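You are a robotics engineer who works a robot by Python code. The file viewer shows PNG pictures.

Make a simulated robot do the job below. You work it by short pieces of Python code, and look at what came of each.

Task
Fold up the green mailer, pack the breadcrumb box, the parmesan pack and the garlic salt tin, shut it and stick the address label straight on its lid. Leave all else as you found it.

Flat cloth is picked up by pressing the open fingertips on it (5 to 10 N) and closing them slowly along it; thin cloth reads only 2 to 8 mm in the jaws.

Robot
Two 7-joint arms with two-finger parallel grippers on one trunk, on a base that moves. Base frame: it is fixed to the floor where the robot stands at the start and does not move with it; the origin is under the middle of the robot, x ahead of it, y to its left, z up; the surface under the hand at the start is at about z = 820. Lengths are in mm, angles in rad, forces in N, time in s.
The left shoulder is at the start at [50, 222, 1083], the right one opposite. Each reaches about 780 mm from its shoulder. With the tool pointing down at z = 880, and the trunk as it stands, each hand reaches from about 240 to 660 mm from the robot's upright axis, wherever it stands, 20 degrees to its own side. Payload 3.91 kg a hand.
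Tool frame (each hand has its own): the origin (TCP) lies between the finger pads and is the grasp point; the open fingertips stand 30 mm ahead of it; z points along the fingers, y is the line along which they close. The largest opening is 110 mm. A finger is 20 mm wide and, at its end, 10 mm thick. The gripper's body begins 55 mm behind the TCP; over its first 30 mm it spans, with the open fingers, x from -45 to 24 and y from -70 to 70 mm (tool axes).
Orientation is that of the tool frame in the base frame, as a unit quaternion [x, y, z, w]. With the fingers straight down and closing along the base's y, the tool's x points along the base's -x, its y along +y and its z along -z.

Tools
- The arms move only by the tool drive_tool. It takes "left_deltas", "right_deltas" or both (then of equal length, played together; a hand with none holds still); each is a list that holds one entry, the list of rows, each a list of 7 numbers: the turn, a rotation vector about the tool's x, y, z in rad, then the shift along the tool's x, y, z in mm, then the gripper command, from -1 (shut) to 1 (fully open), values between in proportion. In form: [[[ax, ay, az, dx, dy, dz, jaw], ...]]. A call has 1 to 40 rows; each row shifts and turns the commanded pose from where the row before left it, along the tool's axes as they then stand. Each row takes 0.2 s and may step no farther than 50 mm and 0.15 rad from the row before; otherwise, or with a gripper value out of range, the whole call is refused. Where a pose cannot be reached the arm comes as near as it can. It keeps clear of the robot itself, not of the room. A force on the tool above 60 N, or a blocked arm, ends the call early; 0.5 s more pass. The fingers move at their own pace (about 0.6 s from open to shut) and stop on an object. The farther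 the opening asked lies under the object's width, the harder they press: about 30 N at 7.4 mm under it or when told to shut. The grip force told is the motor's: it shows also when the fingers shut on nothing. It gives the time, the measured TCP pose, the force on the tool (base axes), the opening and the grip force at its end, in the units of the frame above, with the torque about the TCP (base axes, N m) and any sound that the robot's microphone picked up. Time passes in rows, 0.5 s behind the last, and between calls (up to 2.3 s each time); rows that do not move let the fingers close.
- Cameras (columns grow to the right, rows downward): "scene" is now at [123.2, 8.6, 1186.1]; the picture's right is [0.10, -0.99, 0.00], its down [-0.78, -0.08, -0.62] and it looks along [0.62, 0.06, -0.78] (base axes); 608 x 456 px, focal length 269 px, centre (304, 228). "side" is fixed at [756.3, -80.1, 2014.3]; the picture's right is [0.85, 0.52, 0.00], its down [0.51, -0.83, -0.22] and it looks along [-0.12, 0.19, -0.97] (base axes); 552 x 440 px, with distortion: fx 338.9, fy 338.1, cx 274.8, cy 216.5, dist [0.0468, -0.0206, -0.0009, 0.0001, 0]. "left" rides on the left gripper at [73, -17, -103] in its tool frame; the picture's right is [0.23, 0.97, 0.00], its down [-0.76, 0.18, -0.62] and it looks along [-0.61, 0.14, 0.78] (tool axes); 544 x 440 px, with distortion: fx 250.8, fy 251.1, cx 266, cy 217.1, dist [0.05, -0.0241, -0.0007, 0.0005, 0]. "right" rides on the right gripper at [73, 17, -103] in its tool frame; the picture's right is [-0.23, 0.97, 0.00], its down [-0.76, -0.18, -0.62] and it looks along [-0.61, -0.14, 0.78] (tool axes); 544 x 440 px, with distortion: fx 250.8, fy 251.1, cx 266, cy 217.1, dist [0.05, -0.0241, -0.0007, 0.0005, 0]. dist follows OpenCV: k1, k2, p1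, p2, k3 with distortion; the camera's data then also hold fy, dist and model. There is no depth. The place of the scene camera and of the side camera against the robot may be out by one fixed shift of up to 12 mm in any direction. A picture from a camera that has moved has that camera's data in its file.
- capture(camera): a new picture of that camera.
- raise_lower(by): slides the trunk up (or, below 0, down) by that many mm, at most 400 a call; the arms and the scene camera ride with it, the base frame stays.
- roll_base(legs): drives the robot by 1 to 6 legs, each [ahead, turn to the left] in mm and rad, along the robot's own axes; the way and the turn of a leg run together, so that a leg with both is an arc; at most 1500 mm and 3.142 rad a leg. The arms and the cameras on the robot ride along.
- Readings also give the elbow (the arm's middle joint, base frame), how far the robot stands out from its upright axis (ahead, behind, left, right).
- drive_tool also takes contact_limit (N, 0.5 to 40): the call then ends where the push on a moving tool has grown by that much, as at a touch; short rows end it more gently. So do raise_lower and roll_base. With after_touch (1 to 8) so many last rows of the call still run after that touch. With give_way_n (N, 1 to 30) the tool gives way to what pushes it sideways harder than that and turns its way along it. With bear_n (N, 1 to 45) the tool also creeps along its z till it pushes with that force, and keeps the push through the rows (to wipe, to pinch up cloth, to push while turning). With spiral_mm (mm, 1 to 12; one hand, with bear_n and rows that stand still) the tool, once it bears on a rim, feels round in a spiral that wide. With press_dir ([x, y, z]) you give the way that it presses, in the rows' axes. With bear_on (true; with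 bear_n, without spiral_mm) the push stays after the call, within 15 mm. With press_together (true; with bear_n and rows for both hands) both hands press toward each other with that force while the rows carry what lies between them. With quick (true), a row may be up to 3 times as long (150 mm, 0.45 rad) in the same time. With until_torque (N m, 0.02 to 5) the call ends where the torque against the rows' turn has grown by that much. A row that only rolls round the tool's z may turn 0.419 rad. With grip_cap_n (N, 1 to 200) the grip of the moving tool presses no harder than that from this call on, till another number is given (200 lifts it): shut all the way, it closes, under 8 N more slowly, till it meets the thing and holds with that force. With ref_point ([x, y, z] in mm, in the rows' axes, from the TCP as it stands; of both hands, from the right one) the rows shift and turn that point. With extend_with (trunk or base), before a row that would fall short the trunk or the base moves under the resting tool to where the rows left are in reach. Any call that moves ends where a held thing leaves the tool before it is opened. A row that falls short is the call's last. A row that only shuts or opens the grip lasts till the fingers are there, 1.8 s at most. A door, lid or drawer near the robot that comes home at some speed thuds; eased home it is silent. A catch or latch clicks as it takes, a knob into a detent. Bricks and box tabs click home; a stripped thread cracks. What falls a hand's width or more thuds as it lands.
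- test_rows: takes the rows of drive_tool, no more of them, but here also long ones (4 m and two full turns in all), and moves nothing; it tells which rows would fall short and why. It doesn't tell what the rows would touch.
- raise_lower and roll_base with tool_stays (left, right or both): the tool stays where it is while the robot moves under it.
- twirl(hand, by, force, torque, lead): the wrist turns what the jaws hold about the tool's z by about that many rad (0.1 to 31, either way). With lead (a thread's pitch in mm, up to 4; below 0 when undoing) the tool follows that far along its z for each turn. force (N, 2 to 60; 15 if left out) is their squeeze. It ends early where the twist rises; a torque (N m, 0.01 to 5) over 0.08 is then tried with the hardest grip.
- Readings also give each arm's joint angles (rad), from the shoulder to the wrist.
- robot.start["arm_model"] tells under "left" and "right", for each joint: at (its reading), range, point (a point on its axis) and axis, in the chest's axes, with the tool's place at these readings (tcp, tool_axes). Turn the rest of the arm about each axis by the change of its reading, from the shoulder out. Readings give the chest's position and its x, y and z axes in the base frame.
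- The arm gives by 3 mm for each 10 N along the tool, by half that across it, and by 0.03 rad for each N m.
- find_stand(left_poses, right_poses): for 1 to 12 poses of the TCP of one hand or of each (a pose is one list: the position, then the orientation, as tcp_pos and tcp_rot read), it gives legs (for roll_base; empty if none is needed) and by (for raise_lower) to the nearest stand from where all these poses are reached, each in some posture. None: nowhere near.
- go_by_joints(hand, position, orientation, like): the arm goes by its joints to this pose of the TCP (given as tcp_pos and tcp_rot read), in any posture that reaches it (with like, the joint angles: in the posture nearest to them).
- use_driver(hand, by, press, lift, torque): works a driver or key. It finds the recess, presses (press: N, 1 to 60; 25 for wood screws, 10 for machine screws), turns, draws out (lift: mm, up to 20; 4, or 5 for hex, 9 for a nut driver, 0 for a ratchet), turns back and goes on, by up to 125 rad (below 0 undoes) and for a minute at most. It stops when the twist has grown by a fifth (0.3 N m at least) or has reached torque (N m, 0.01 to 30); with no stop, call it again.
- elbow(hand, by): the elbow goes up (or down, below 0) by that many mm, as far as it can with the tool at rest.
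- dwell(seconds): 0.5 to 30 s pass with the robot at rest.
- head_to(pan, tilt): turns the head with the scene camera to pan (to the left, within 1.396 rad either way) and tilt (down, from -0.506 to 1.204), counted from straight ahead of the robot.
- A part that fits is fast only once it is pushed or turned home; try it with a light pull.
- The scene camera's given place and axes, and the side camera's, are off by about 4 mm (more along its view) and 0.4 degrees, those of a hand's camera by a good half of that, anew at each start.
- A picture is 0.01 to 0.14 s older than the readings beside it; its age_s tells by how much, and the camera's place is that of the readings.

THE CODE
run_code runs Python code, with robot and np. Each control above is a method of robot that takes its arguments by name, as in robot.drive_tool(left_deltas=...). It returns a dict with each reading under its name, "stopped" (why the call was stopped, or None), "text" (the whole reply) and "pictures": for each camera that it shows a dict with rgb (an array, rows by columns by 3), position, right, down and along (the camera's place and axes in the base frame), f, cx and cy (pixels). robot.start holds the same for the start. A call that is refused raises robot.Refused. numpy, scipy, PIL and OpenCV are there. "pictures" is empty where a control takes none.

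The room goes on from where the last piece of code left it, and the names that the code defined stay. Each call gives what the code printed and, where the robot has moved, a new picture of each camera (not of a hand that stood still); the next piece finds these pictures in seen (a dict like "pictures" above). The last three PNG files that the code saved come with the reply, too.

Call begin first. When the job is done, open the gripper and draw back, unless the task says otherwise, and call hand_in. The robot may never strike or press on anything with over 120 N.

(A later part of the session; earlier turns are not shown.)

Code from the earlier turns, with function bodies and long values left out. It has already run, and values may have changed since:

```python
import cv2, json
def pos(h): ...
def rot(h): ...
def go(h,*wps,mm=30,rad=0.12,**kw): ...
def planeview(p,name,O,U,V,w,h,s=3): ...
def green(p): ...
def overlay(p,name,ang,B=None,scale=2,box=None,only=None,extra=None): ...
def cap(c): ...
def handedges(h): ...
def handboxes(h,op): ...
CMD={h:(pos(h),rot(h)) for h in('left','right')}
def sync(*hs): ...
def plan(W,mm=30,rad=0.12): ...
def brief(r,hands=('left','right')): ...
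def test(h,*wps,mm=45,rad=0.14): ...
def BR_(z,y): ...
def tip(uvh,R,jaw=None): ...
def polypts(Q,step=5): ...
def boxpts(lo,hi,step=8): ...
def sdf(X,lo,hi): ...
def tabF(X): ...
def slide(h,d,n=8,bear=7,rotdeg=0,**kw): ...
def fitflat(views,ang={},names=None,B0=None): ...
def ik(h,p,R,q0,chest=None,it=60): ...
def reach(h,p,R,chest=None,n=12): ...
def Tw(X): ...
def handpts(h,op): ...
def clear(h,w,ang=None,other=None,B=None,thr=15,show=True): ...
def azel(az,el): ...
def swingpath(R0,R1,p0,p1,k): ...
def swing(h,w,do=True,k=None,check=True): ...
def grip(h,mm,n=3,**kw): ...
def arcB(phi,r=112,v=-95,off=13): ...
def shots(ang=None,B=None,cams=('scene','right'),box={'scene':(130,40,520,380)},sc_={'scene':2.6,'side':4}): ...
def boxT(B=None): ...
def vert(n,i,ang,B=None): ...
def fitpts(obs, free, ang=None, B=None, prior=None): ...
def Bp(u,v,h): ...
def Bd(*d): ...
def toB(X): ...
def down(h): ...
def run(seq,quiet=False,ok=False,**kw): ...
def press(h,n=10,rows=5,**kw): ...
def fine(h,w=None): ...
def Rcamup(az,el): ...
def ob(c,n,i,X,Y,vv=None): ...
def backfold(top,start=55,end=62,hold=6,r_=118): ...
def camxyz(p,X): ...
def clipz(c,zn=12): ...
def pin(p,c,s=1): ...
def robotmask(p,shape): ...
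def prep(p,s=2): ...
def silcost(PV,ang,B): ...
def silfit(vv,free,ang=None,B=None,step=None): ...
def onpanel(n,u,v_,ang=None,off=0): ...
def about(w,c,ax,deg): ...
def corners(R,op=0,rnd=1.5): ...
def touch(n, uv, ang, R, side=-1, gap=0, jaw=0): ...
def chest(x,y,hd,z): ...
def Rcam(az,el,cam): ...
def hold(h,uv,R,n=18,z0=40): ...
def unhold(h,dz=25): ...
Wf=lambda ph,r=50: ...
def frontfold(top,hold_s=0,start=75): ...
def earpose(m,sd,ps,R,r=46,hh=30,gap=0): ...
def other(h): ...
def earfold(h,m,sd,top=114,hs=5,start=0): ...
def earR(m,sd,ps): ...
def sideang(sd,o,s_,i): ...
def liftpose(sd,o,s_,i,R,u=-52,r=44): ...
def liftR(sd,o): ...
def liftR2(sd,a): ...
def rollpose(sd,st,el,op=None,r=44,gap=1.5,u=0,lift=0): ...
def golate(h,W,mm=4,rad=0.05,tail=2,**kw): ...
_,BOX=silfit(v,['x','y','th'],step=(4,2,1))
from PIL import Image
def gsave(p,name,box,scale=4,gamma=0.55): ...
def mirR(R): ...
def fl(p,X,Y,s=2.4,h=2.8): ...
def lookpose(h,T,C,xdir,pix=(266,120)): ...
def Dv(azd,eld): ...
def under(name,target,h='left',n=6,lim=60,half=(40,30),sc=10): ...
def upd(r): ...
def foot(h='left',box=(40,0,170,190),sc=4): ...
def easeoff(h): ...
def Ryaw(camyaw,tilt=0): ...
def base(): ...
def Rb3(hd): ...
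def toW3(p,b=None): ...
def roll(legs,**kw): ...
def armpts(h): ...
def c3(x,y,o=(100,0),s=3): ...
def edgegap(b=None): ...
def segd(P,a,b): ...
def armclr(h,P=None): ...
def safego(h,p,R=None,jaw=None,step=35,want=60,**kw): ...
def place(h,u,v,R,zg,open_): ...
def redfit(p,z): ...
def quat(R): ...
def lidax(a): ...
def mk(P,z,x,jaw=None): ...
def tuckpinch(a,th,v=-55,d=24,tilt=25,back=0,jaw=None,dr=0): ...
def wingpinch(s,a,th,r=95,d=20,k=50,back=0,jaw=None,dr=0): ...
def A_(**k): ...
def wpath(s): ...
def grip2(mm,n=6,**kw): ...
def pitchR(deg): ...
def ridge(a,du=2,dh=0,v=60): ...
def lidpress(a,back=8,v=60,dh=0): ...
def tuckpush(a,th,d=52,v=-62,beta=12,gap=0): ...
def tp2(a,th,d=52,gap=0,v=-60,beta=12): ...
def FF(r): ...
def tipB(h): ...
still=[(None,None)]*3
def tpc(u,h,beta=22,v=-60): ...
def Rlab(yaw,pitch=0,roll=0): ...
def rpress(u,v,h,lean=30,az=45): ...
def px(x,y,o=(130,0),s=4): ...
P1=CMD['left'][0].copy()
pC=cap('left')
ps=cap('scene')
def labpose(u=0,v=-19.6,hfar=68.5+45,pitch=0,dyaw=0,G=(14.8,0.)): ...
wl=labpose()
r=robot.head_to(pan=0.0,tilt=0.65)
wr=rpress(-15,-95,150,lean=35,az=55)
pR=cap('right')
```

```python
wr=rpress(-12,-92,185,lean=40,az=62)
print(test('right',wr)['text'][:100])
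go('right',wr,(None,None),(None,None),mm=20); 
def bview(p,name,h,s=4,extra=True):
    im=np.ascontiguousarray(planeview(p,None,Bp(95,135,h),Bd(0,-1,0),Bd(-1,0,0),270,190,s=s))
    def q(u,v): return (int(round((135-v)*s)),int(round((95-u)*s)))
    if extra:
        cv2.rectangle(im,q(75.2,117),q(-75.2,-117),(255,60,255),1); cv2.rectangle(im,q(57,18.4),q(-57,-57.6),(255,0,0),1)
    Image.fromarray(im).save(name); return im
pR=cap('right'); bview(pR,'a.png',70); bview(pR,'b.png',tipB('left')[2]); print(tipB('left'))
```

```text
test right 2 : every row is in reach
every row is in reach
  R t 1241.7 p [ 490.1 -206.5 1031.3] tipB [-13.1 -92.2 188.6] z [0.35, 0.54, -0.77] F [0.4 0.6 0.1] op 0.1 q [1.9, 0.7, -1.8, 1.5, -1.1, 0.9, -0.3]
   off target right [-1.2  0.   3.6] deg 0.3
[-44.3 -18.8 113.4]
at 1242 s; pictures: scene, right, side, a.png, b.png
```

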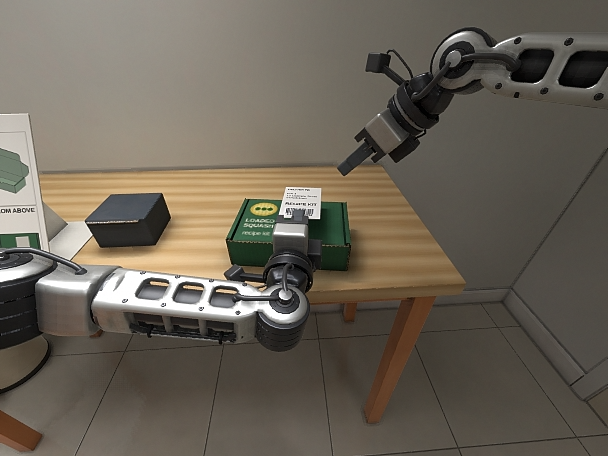

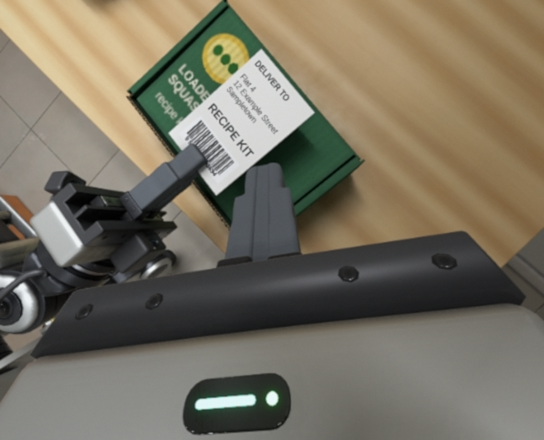

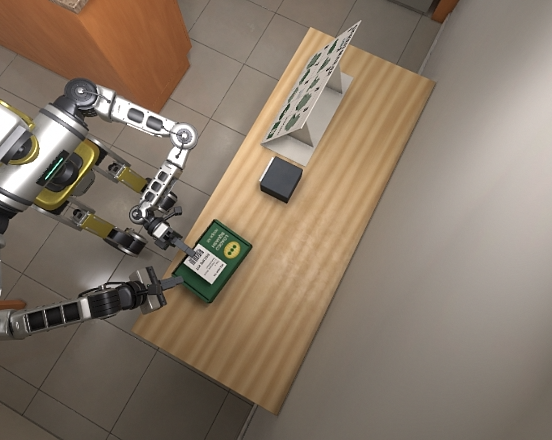

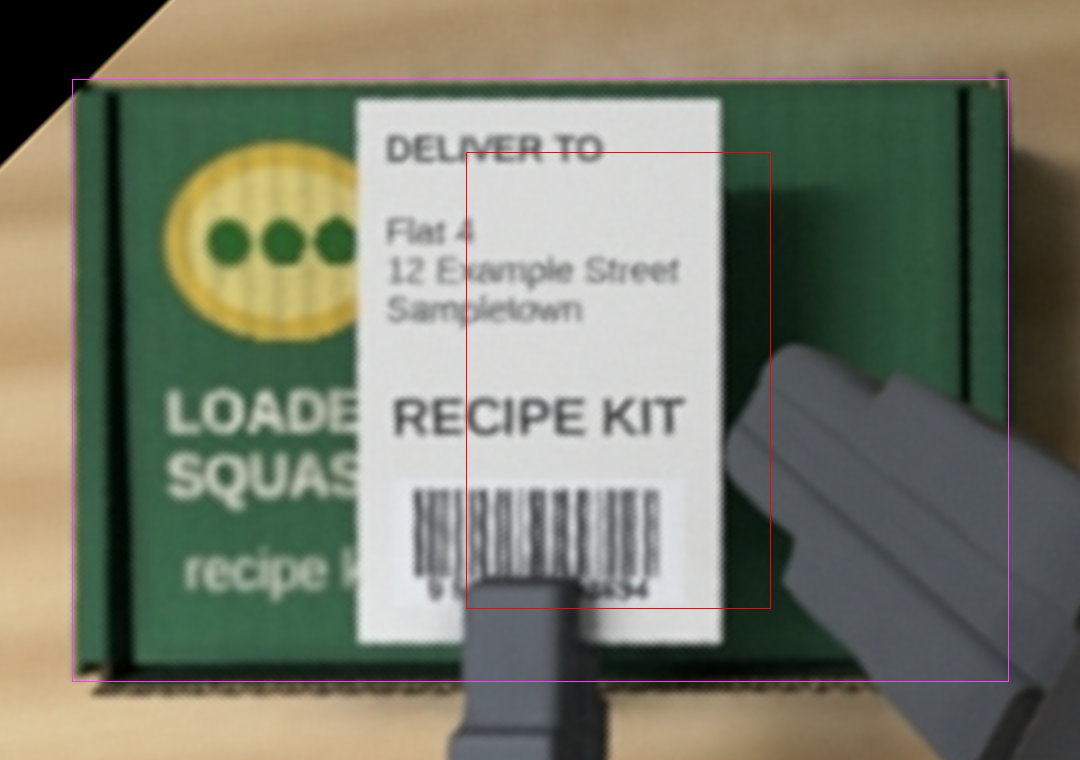

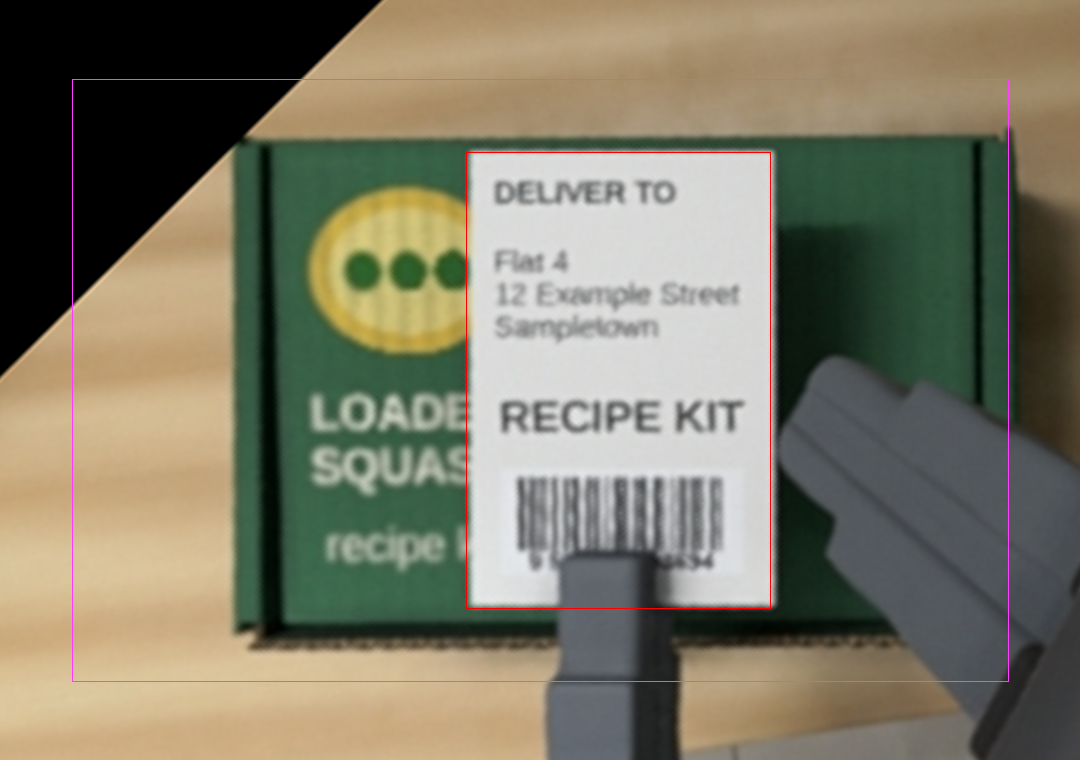

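```python
wl=labpose(u=0.5,v=-19.2,hfar=69.6+12,pitch=9); wl2=labpose(u=0.5,v=-19.2,hfar=69.6+2.5,pitch=9)
clear('left',labpose(u=0.5,v=-19.2,hfar=69.6,pitch=9),thr=25)
print(test('left',wl,wl2)['text'][:100])
go('left',wl,(None,None),mm=8,rad=0.04); fine('left')
go('left',wl2,(None,None),mm=2); r=fine('left')
def labcorners(G=(14.8,0.)):
    R=rot('left'); t=pos('left')+30*R[:,2]
    return np.array([t+(a-G[0])*R[:,2]+(b+G[1])*R[:,0] for a,b in ((0,38),(114,38),(114,-38),(0,-38))])
print([toB(c).round(1).tolist() for c in labcorners()])
pR=cap('right'); pL=cap('left')
overlay(pL,'a.png',None,scale=5,box=(190,40,350,260),extra=[np.vstack([labcorners(),labcorners()[:1]]),[Bp(57,18.4,69.6),Bp(57,-57.6,69.6)],[Bp(57,18.4,69.6),Bp(-57,18.4,67.3)]])
gsave(pL,'b.png',(190,40,350,260),5,0.55)
bview(pR,'c.png',71)
```

```text
clr l [-40.5 -19.2  85.1] fin/F:8 fin/lid:10 tip/lid:10 fin/tuck:10 tip/tuck:15 tip/F:16
test left 3 : every row is in reach
every row is in reach
  L t 1243.1 p [ 451.1 -113.3  922. ] tipB [-39.8 -19.8  97.8] z [0.98, -0.09, -0.15] F [ 0.1  1.  -0.1] op 0.0 q [1.2, 0.3, -1.7, 1.9, -0.2, -1.5, 0.1]
  L t 1244.4 p [ 450.6 -111.8  920.7] tipB [-40.4 -18.4  96.2] z [0.98, -0.09, -0.16] F [-0.1  0.1  0.5] op 0.0 q [1.2, 0.3, -1.7, 1.9, -0.2, -1.5, 0.1]
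  L t 1245.7 p [ 449.6 -112.3  911.5] tipB [-41.4 -19.   87.1] z [0.98, -0.09, -0.16] F [ 0.2 -0.6  0.2] op 0.0 q [1.2, 0.3, -1.7, 1.9, -0.3, -1.5, 0.1]
  L t 1246.8 p [ 449.9 -112.4  910.3] tipB [-41.1 -18.9  85.9] z [0.98, -0.09, -0.16] F [-0.6  0.3  0.2] op 0.0 q [1.2, 0.3, -1.7, 1.8, -0.2, -1.5, 0.1]
[[-55.8, 19.1, 88.2], [56.8, 19.4, 70.3], [57.0, -56.6, 70.2], [-55.6, -56.9, 88.2]]
at 1247 s; pictures: scene, left, side, a.png, b.png, c.png
```

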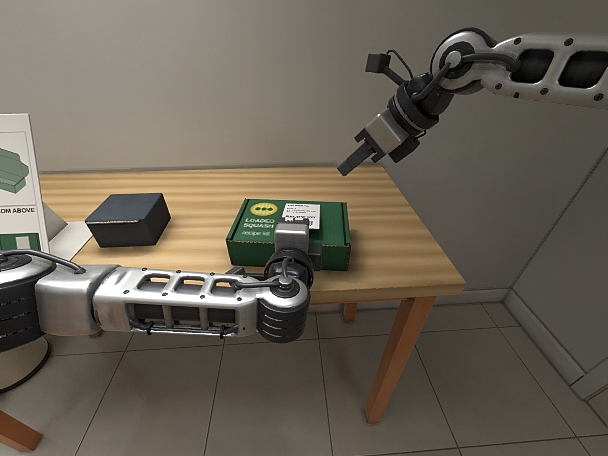

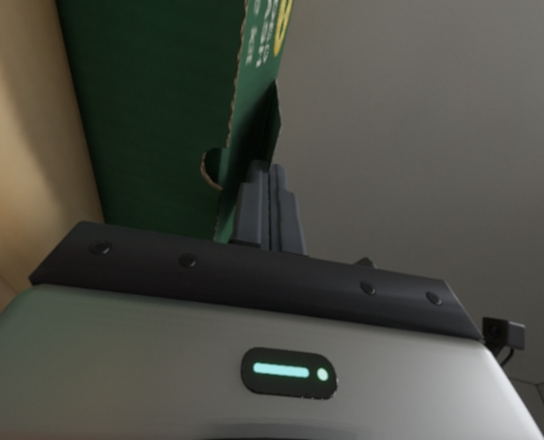

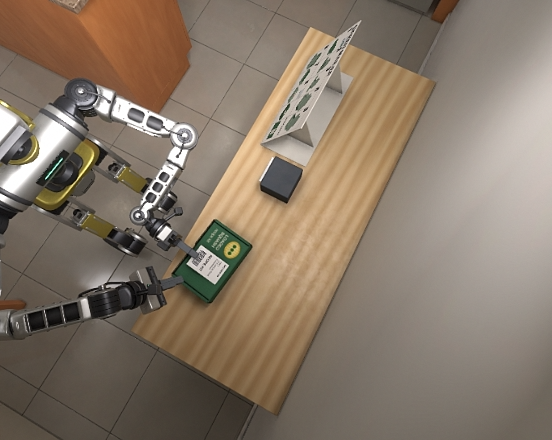

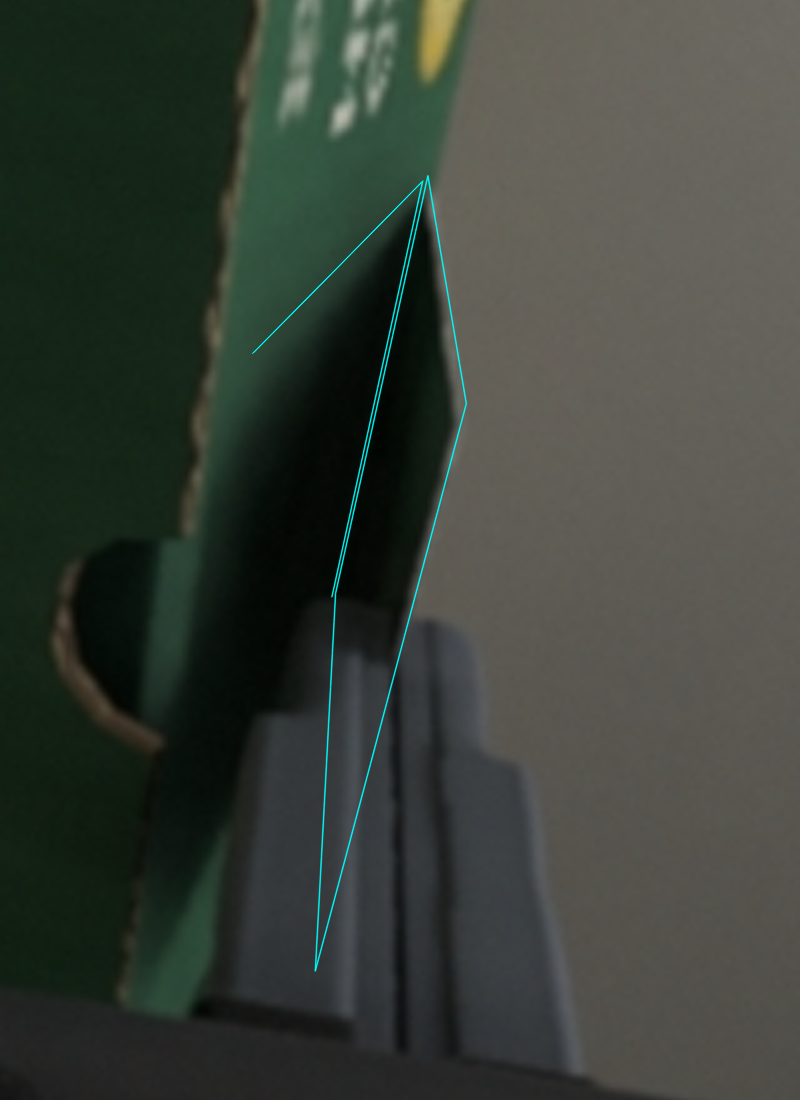

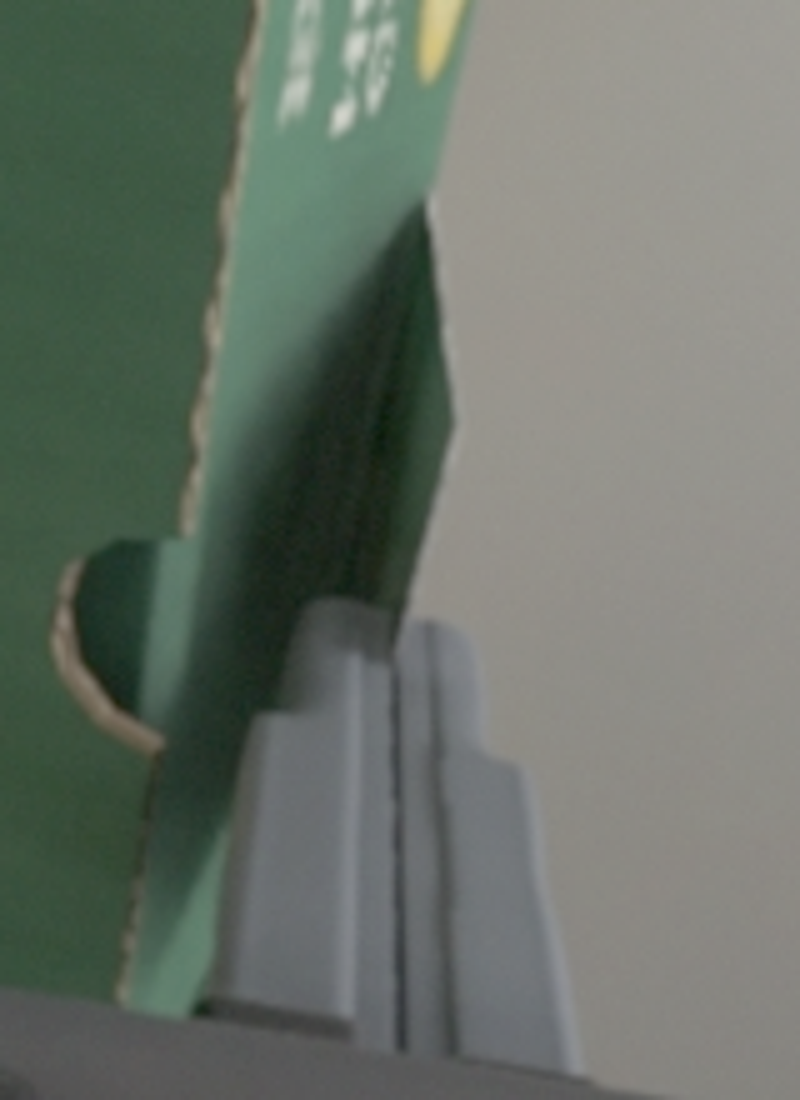

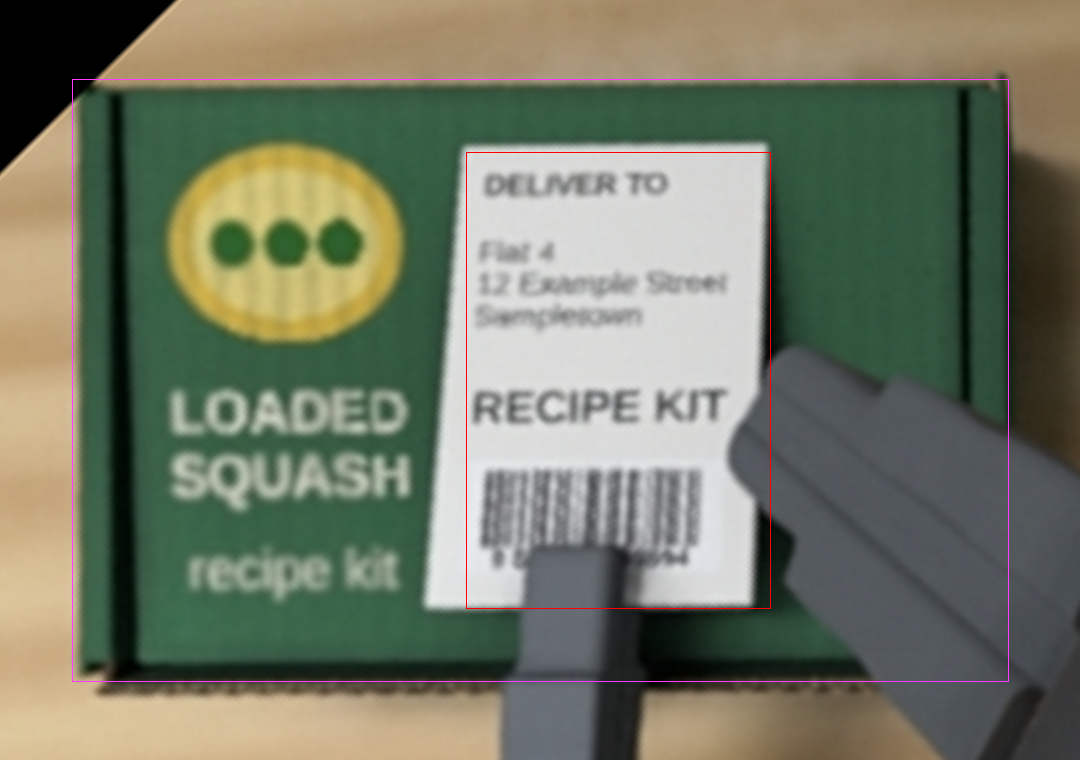

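```python
def redge(u,v,h,lean=30,az=60):
    "right hand: middle of the fingertips' lowest edge at (u,v,h)"
    l,a=np.radians(lean),np.radians(az)
    x=np.array([np.cos(l)*np.cos(a),np.cos(l)*np.sin(a),np.sin(l)])
    return rpress(*(np.array([u,v,h])+9*x),lean=lean,az=az)
w1=redge(44,-22,120,32,62); w2=redge(44,-22,84,32,62); w3=redge(44,-22,68,32,62)
print(test('right',w1,w2,w3)['text'][:300])
print(reach('right',w2[0],w2[1]))
cur=(pos('left'),rot('left'),0)
for w in (w1,w2): clear('right',w,other=cur,thr=40)
```

```text
test right 5 : every row is in reach
every row is in reach
(np.True_, 0.63, [1.6, 0.2, -1.5, 0.9, -1.4, 1.1, -0.4], array([ 267.7, -382. , 1086.8]))
   clr r [ 47.6 -15.3 124.8] 
   clr r [ 47.6 -15.3  88.8] tip/lid:16 tip/B:27 fin/lid:38
at 1247 s; pictures: scene, side
```

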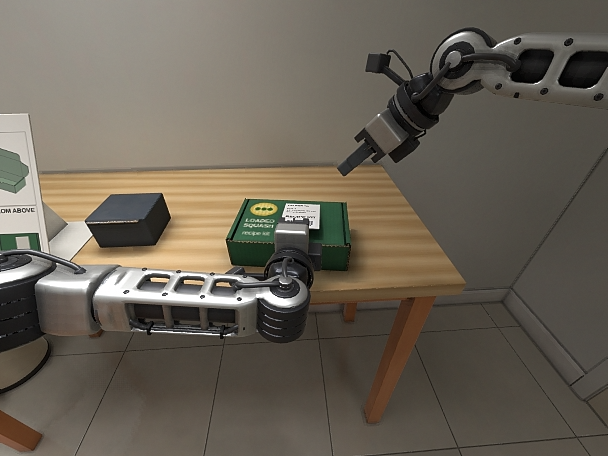

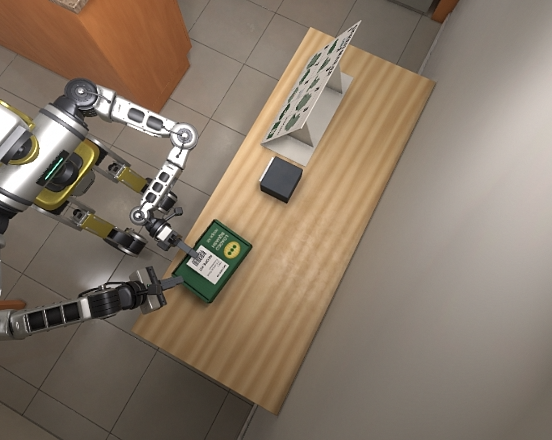

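```python
r=go('right',w1,w2,(None,None),mm=10,rad=0.04); fine('right')
print([toB(c).round(1).tolist() for c in labcorners()])
P2=CMD['left'][0].copy()
for dz in (1.5,3):
    r=go('left',(P2-[0,0,dz],None),*still,(None,None),mm=0.8,quiet=True); print(dz,tipB('left'),FF(r),r['left_wrist_torque'],[toB(c).round(1).tolist() for c in labcorners()[1:3]])
    if r['left_mean force'][2]>0.6: break
pR=cap('right'); pL=cap('left')
gsave(pL,'b.png',(190,40,350,260),5,0.55)
bview(pR,'c.png',70)
```

```text
R t 1250.4 p [ 558.9 -134.4  933.7] tipB [ 47.3 -17.1  88.6] z [0.29, 0.44, -0.85] F [-0.9 -0.7  0.4] op 0.1 q [1.7, 0.2, -1.8, 0.9, -1.1, 0.9, -0.4]
  R t 1251.8 p [ 561.1 -131.6  935.2] tipB [ 49.  -14.2  90. ] z [0.28, 0.44, -0.85] F [-0.1 -0.2  1.1] op 0.1 q [1.7, 0.2, -1.8, 0.9, -1.1, 0.9, -0.4]
[[-55.8, 19.0, 88.1], [56.8, 19.3, 70.2], [57.0, -56.7, 70.1], [-55.6, -57.0, 88.1]]
1.5 [-39.9 -19.8  85.5] ('FL', array([-0.2,  0.4,  0.9]), 'FR', array([-0.2, -0.1, -0.3])) [-0.04, -0.1, 0.0] [[58.0, 18.6, 70.2], [58.3, -57.4, 70.3]]
at 1253 s; pictures: scene, right, side, b.png, c.png
```

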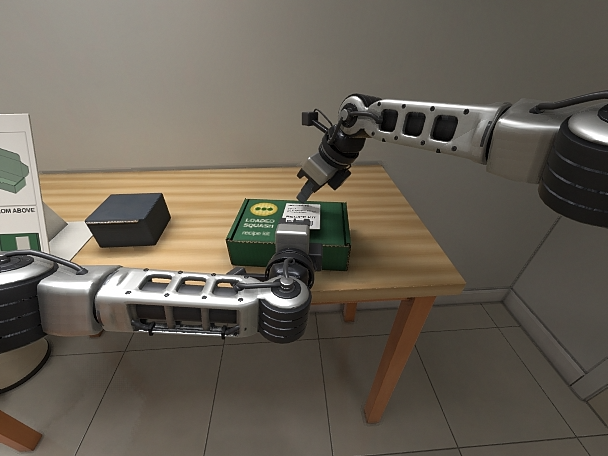

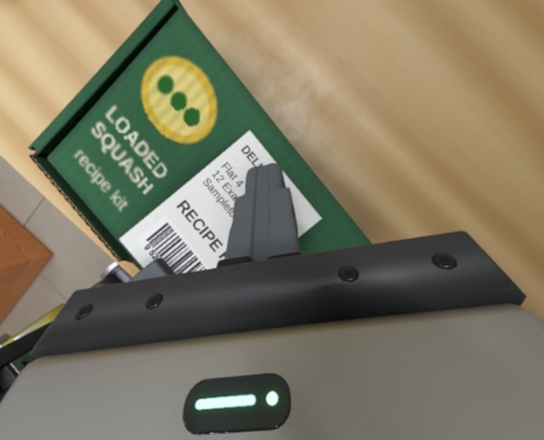

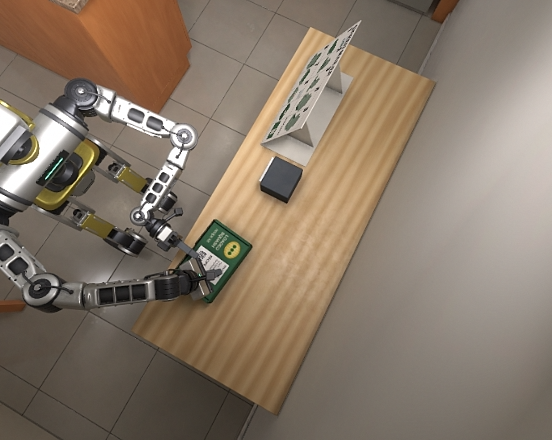

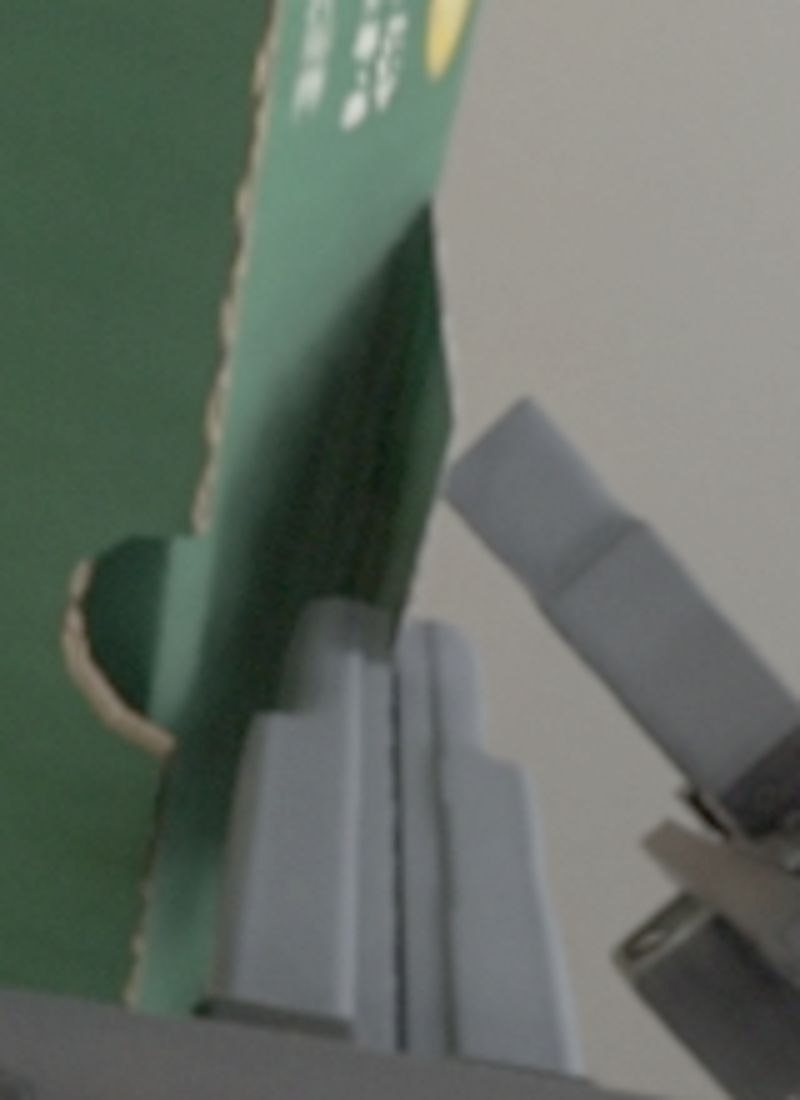

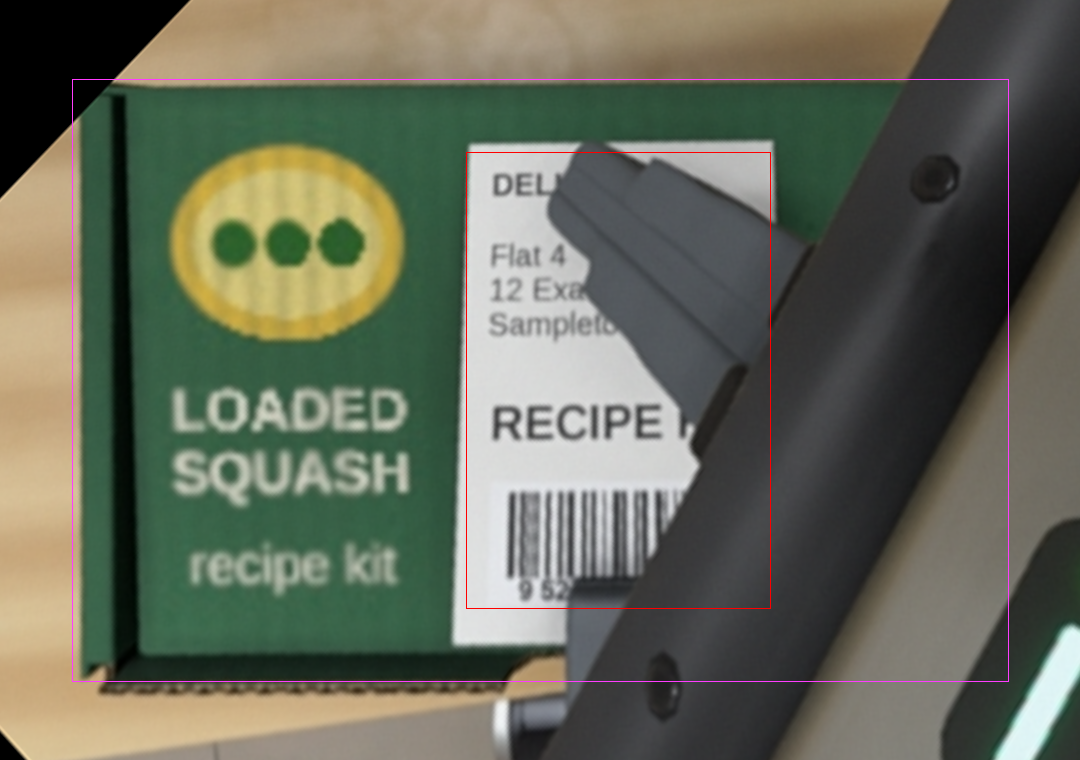

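```python
r=go('right',redge(44,-22,78,32,62),(None,None),mm=2,quiet=True)
r=go('right',redge(44,-22,70,32,62),mm=0.6,contact_limit=2.0,ok=True); print(FF(r))
sync('right')
r=press('right',2.5,5,bear_on=True); print(FF(r),tipB('right'),r['left_wrist_torque'])
pL=cap('left'); gsave(pL,'b.png',(190,40,350,260),5,0.55)
```

```text
STOPPED: stopped in row 11 (right hand): the force on the tool changed by as much as was asked; the commanded pose now lies on the row's line, as far along as the tool got
  R t 1256.6 p [ 559.1 -131.9  924.8] tipB [ 47.1 -14.6  79.6] z [0.28, 0.44, -0.85] F [0.5 0.6 0.3] op 0.1 q [1.7, 0.2, -1.8, 0.9, -1.1, 0.9, -0.4]
   off target right [-0.3  0.6  4.9] deg 0.4
('FL', array([0.4, 0. , 1. ]), 'FR', array([0.5, 0.6, 0.3]))
  R t 1257.8 p [ 559.  -131.9  924.6] tipB [ 47.  -14.6  79.5] z [0.29, 0.45, -0.85] F [0.2 0.2 2.4] op 0.1 q [1.7, 0.2, -1.8, 0.9, -1.1, 0.9, -0.4]
('FL', array([0.2, 0.3, 0.4]), 'FR', array([ 0.2, -0.3,  2.5])) [ 47.  -14.6  79.5] [-0.05, -0.1, -0.01]
at 1258 s; pictures: scene, right, side, b.png
```

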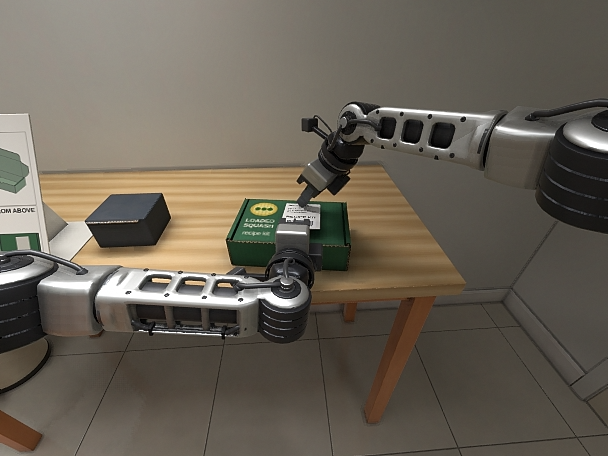

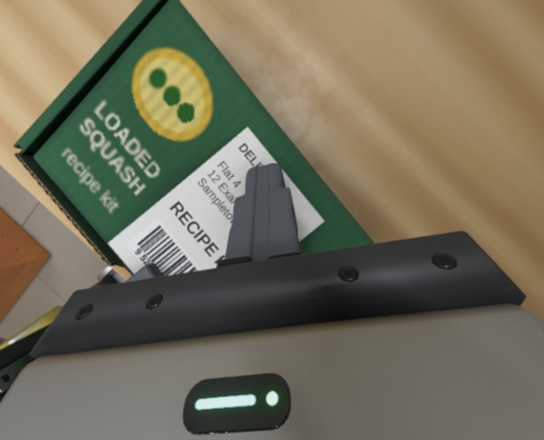

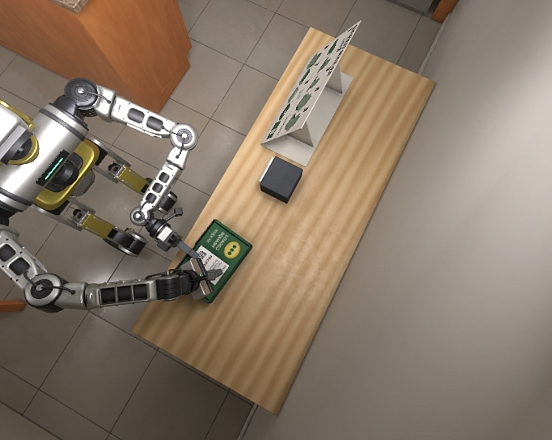

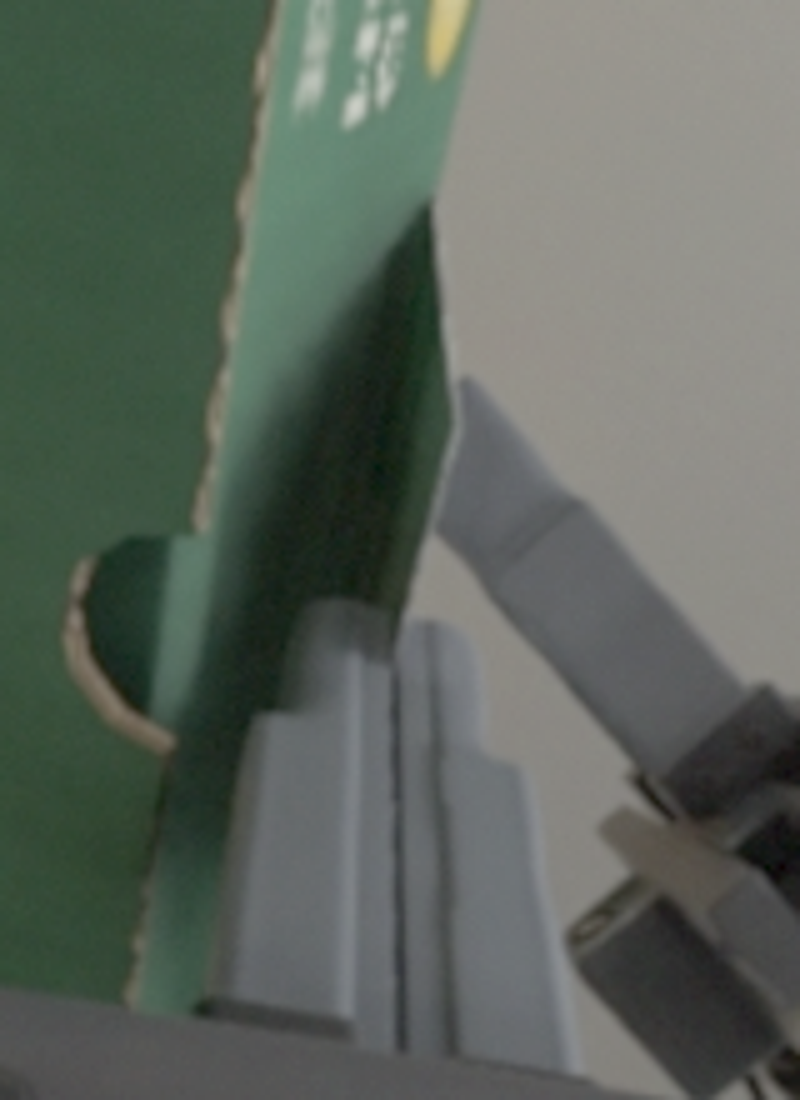

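```python
P3=CMD['left'][0].copy(); R3=CMD['left'][1]
r=go('left',(P3+[0,0,0.5],None,7),*still,(None,None),(None,None),quiet=True); print(FF(r),tipB('left'),tipB('right'),r['left_opening'])
pL=cap('left'); gsave(pL,'a.png',(190,40,350,260),5,0.55)
r=go('left',(P3+[0,0,0.5]-8*R3[:,2],None,7),*still,mm=1.5,quiet=True); print(FF(r),tipB('left'),tipB('right'))
pL=cap('left'); gsave(pL,'b.png',(190,40,350,260),5,0.55)
pR=cap('right'); bview(pR,'c.png',70);
```

```text
('FL', array([-0.1, -0.3, -0.5]), 'FR', array([0.6, 0.1, 2.6])) [-40.7 -19.   86.8] [ 47.9 -14.9  77.7] 8.2
('FL', array([-0.1,  0.1, -0.4]), 'FR', array([-0.4, -0.2,  2.7])) [-47.  -20.3  87.2] [ 47.7 -15.2  77.5]
at 1261 s; pictures: scene, left, side, a.png, b.png, c.png
```

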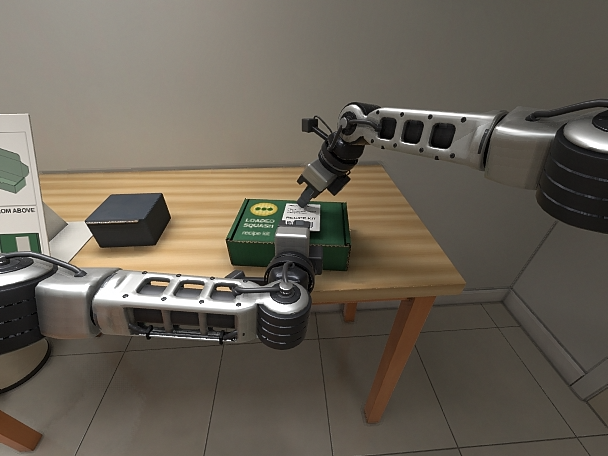

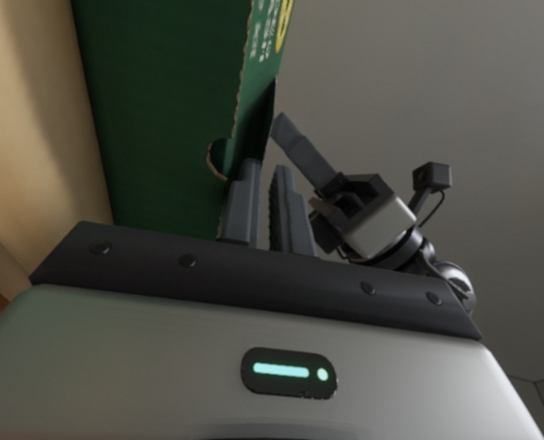

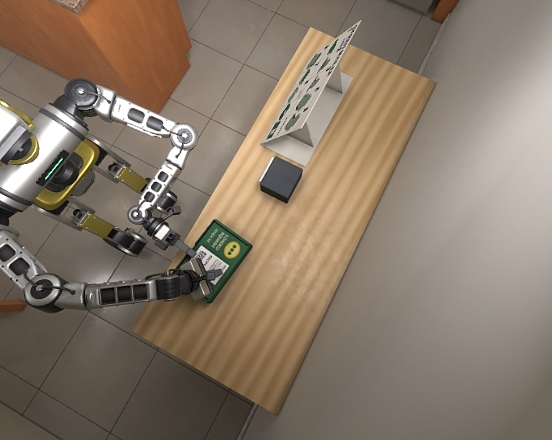

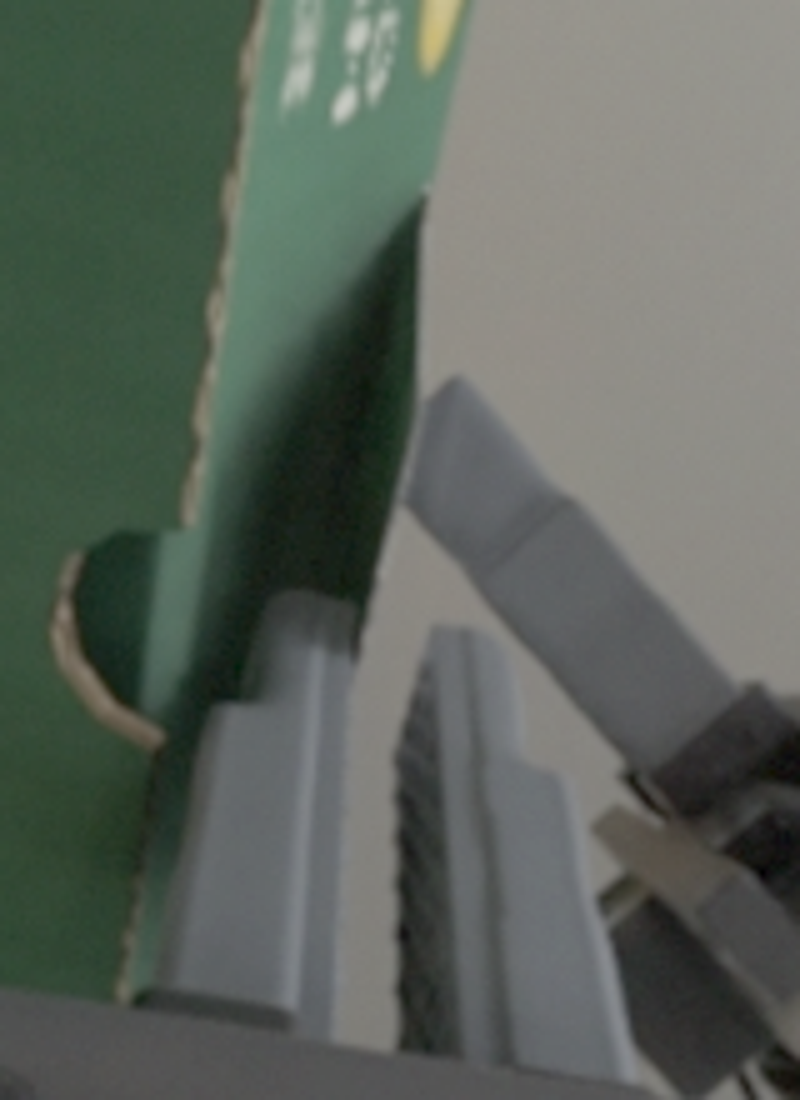

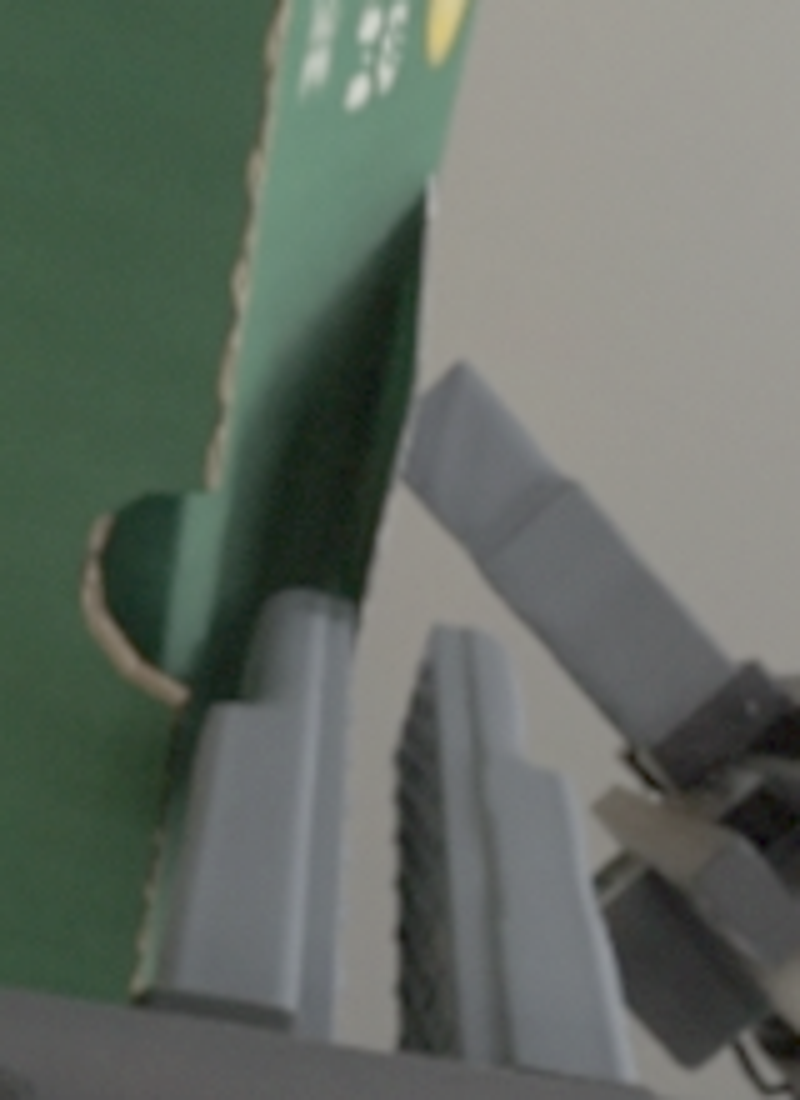

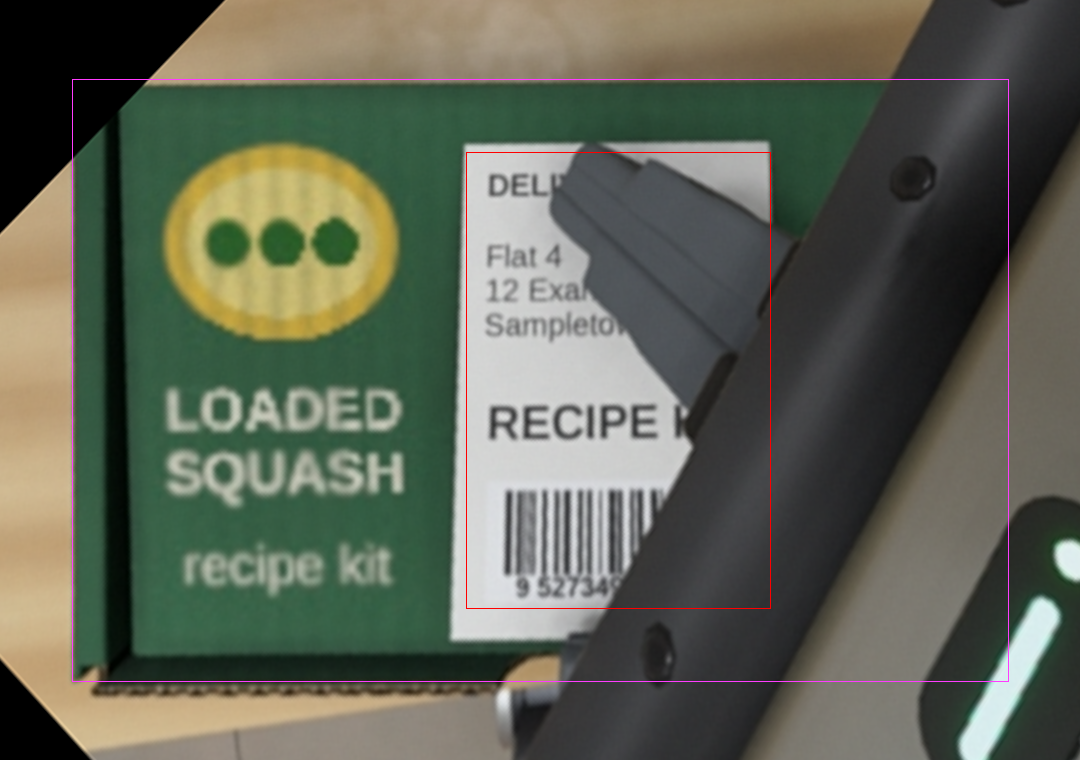

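```python
P4=CMD['left'][0].copy()
r=go('left',(P4+Bd(-12,0,-1),None,7),(P4+Bd(-30,0,3),None,7),*still,(None,None),(None,None),mm=1.5,quiet=True); print(FF(r),tipB('left'),tipB('right'))
pL=cap('left'); gsave(pL,'b.png',(190,20,350,240),5,0.55)
pR=cap('right'); bview(pR,'c.png',69.5);
```

```text
('FL', array([-0.2, -0.2, -0.1]), 'FR', array([0.6, 0. , 2.7])) [-76.8 -20.1  92.3] [ 47.9 -14.4  76.8]
at 1267 s; pictures: scene, left, side, b.png, c.png
```

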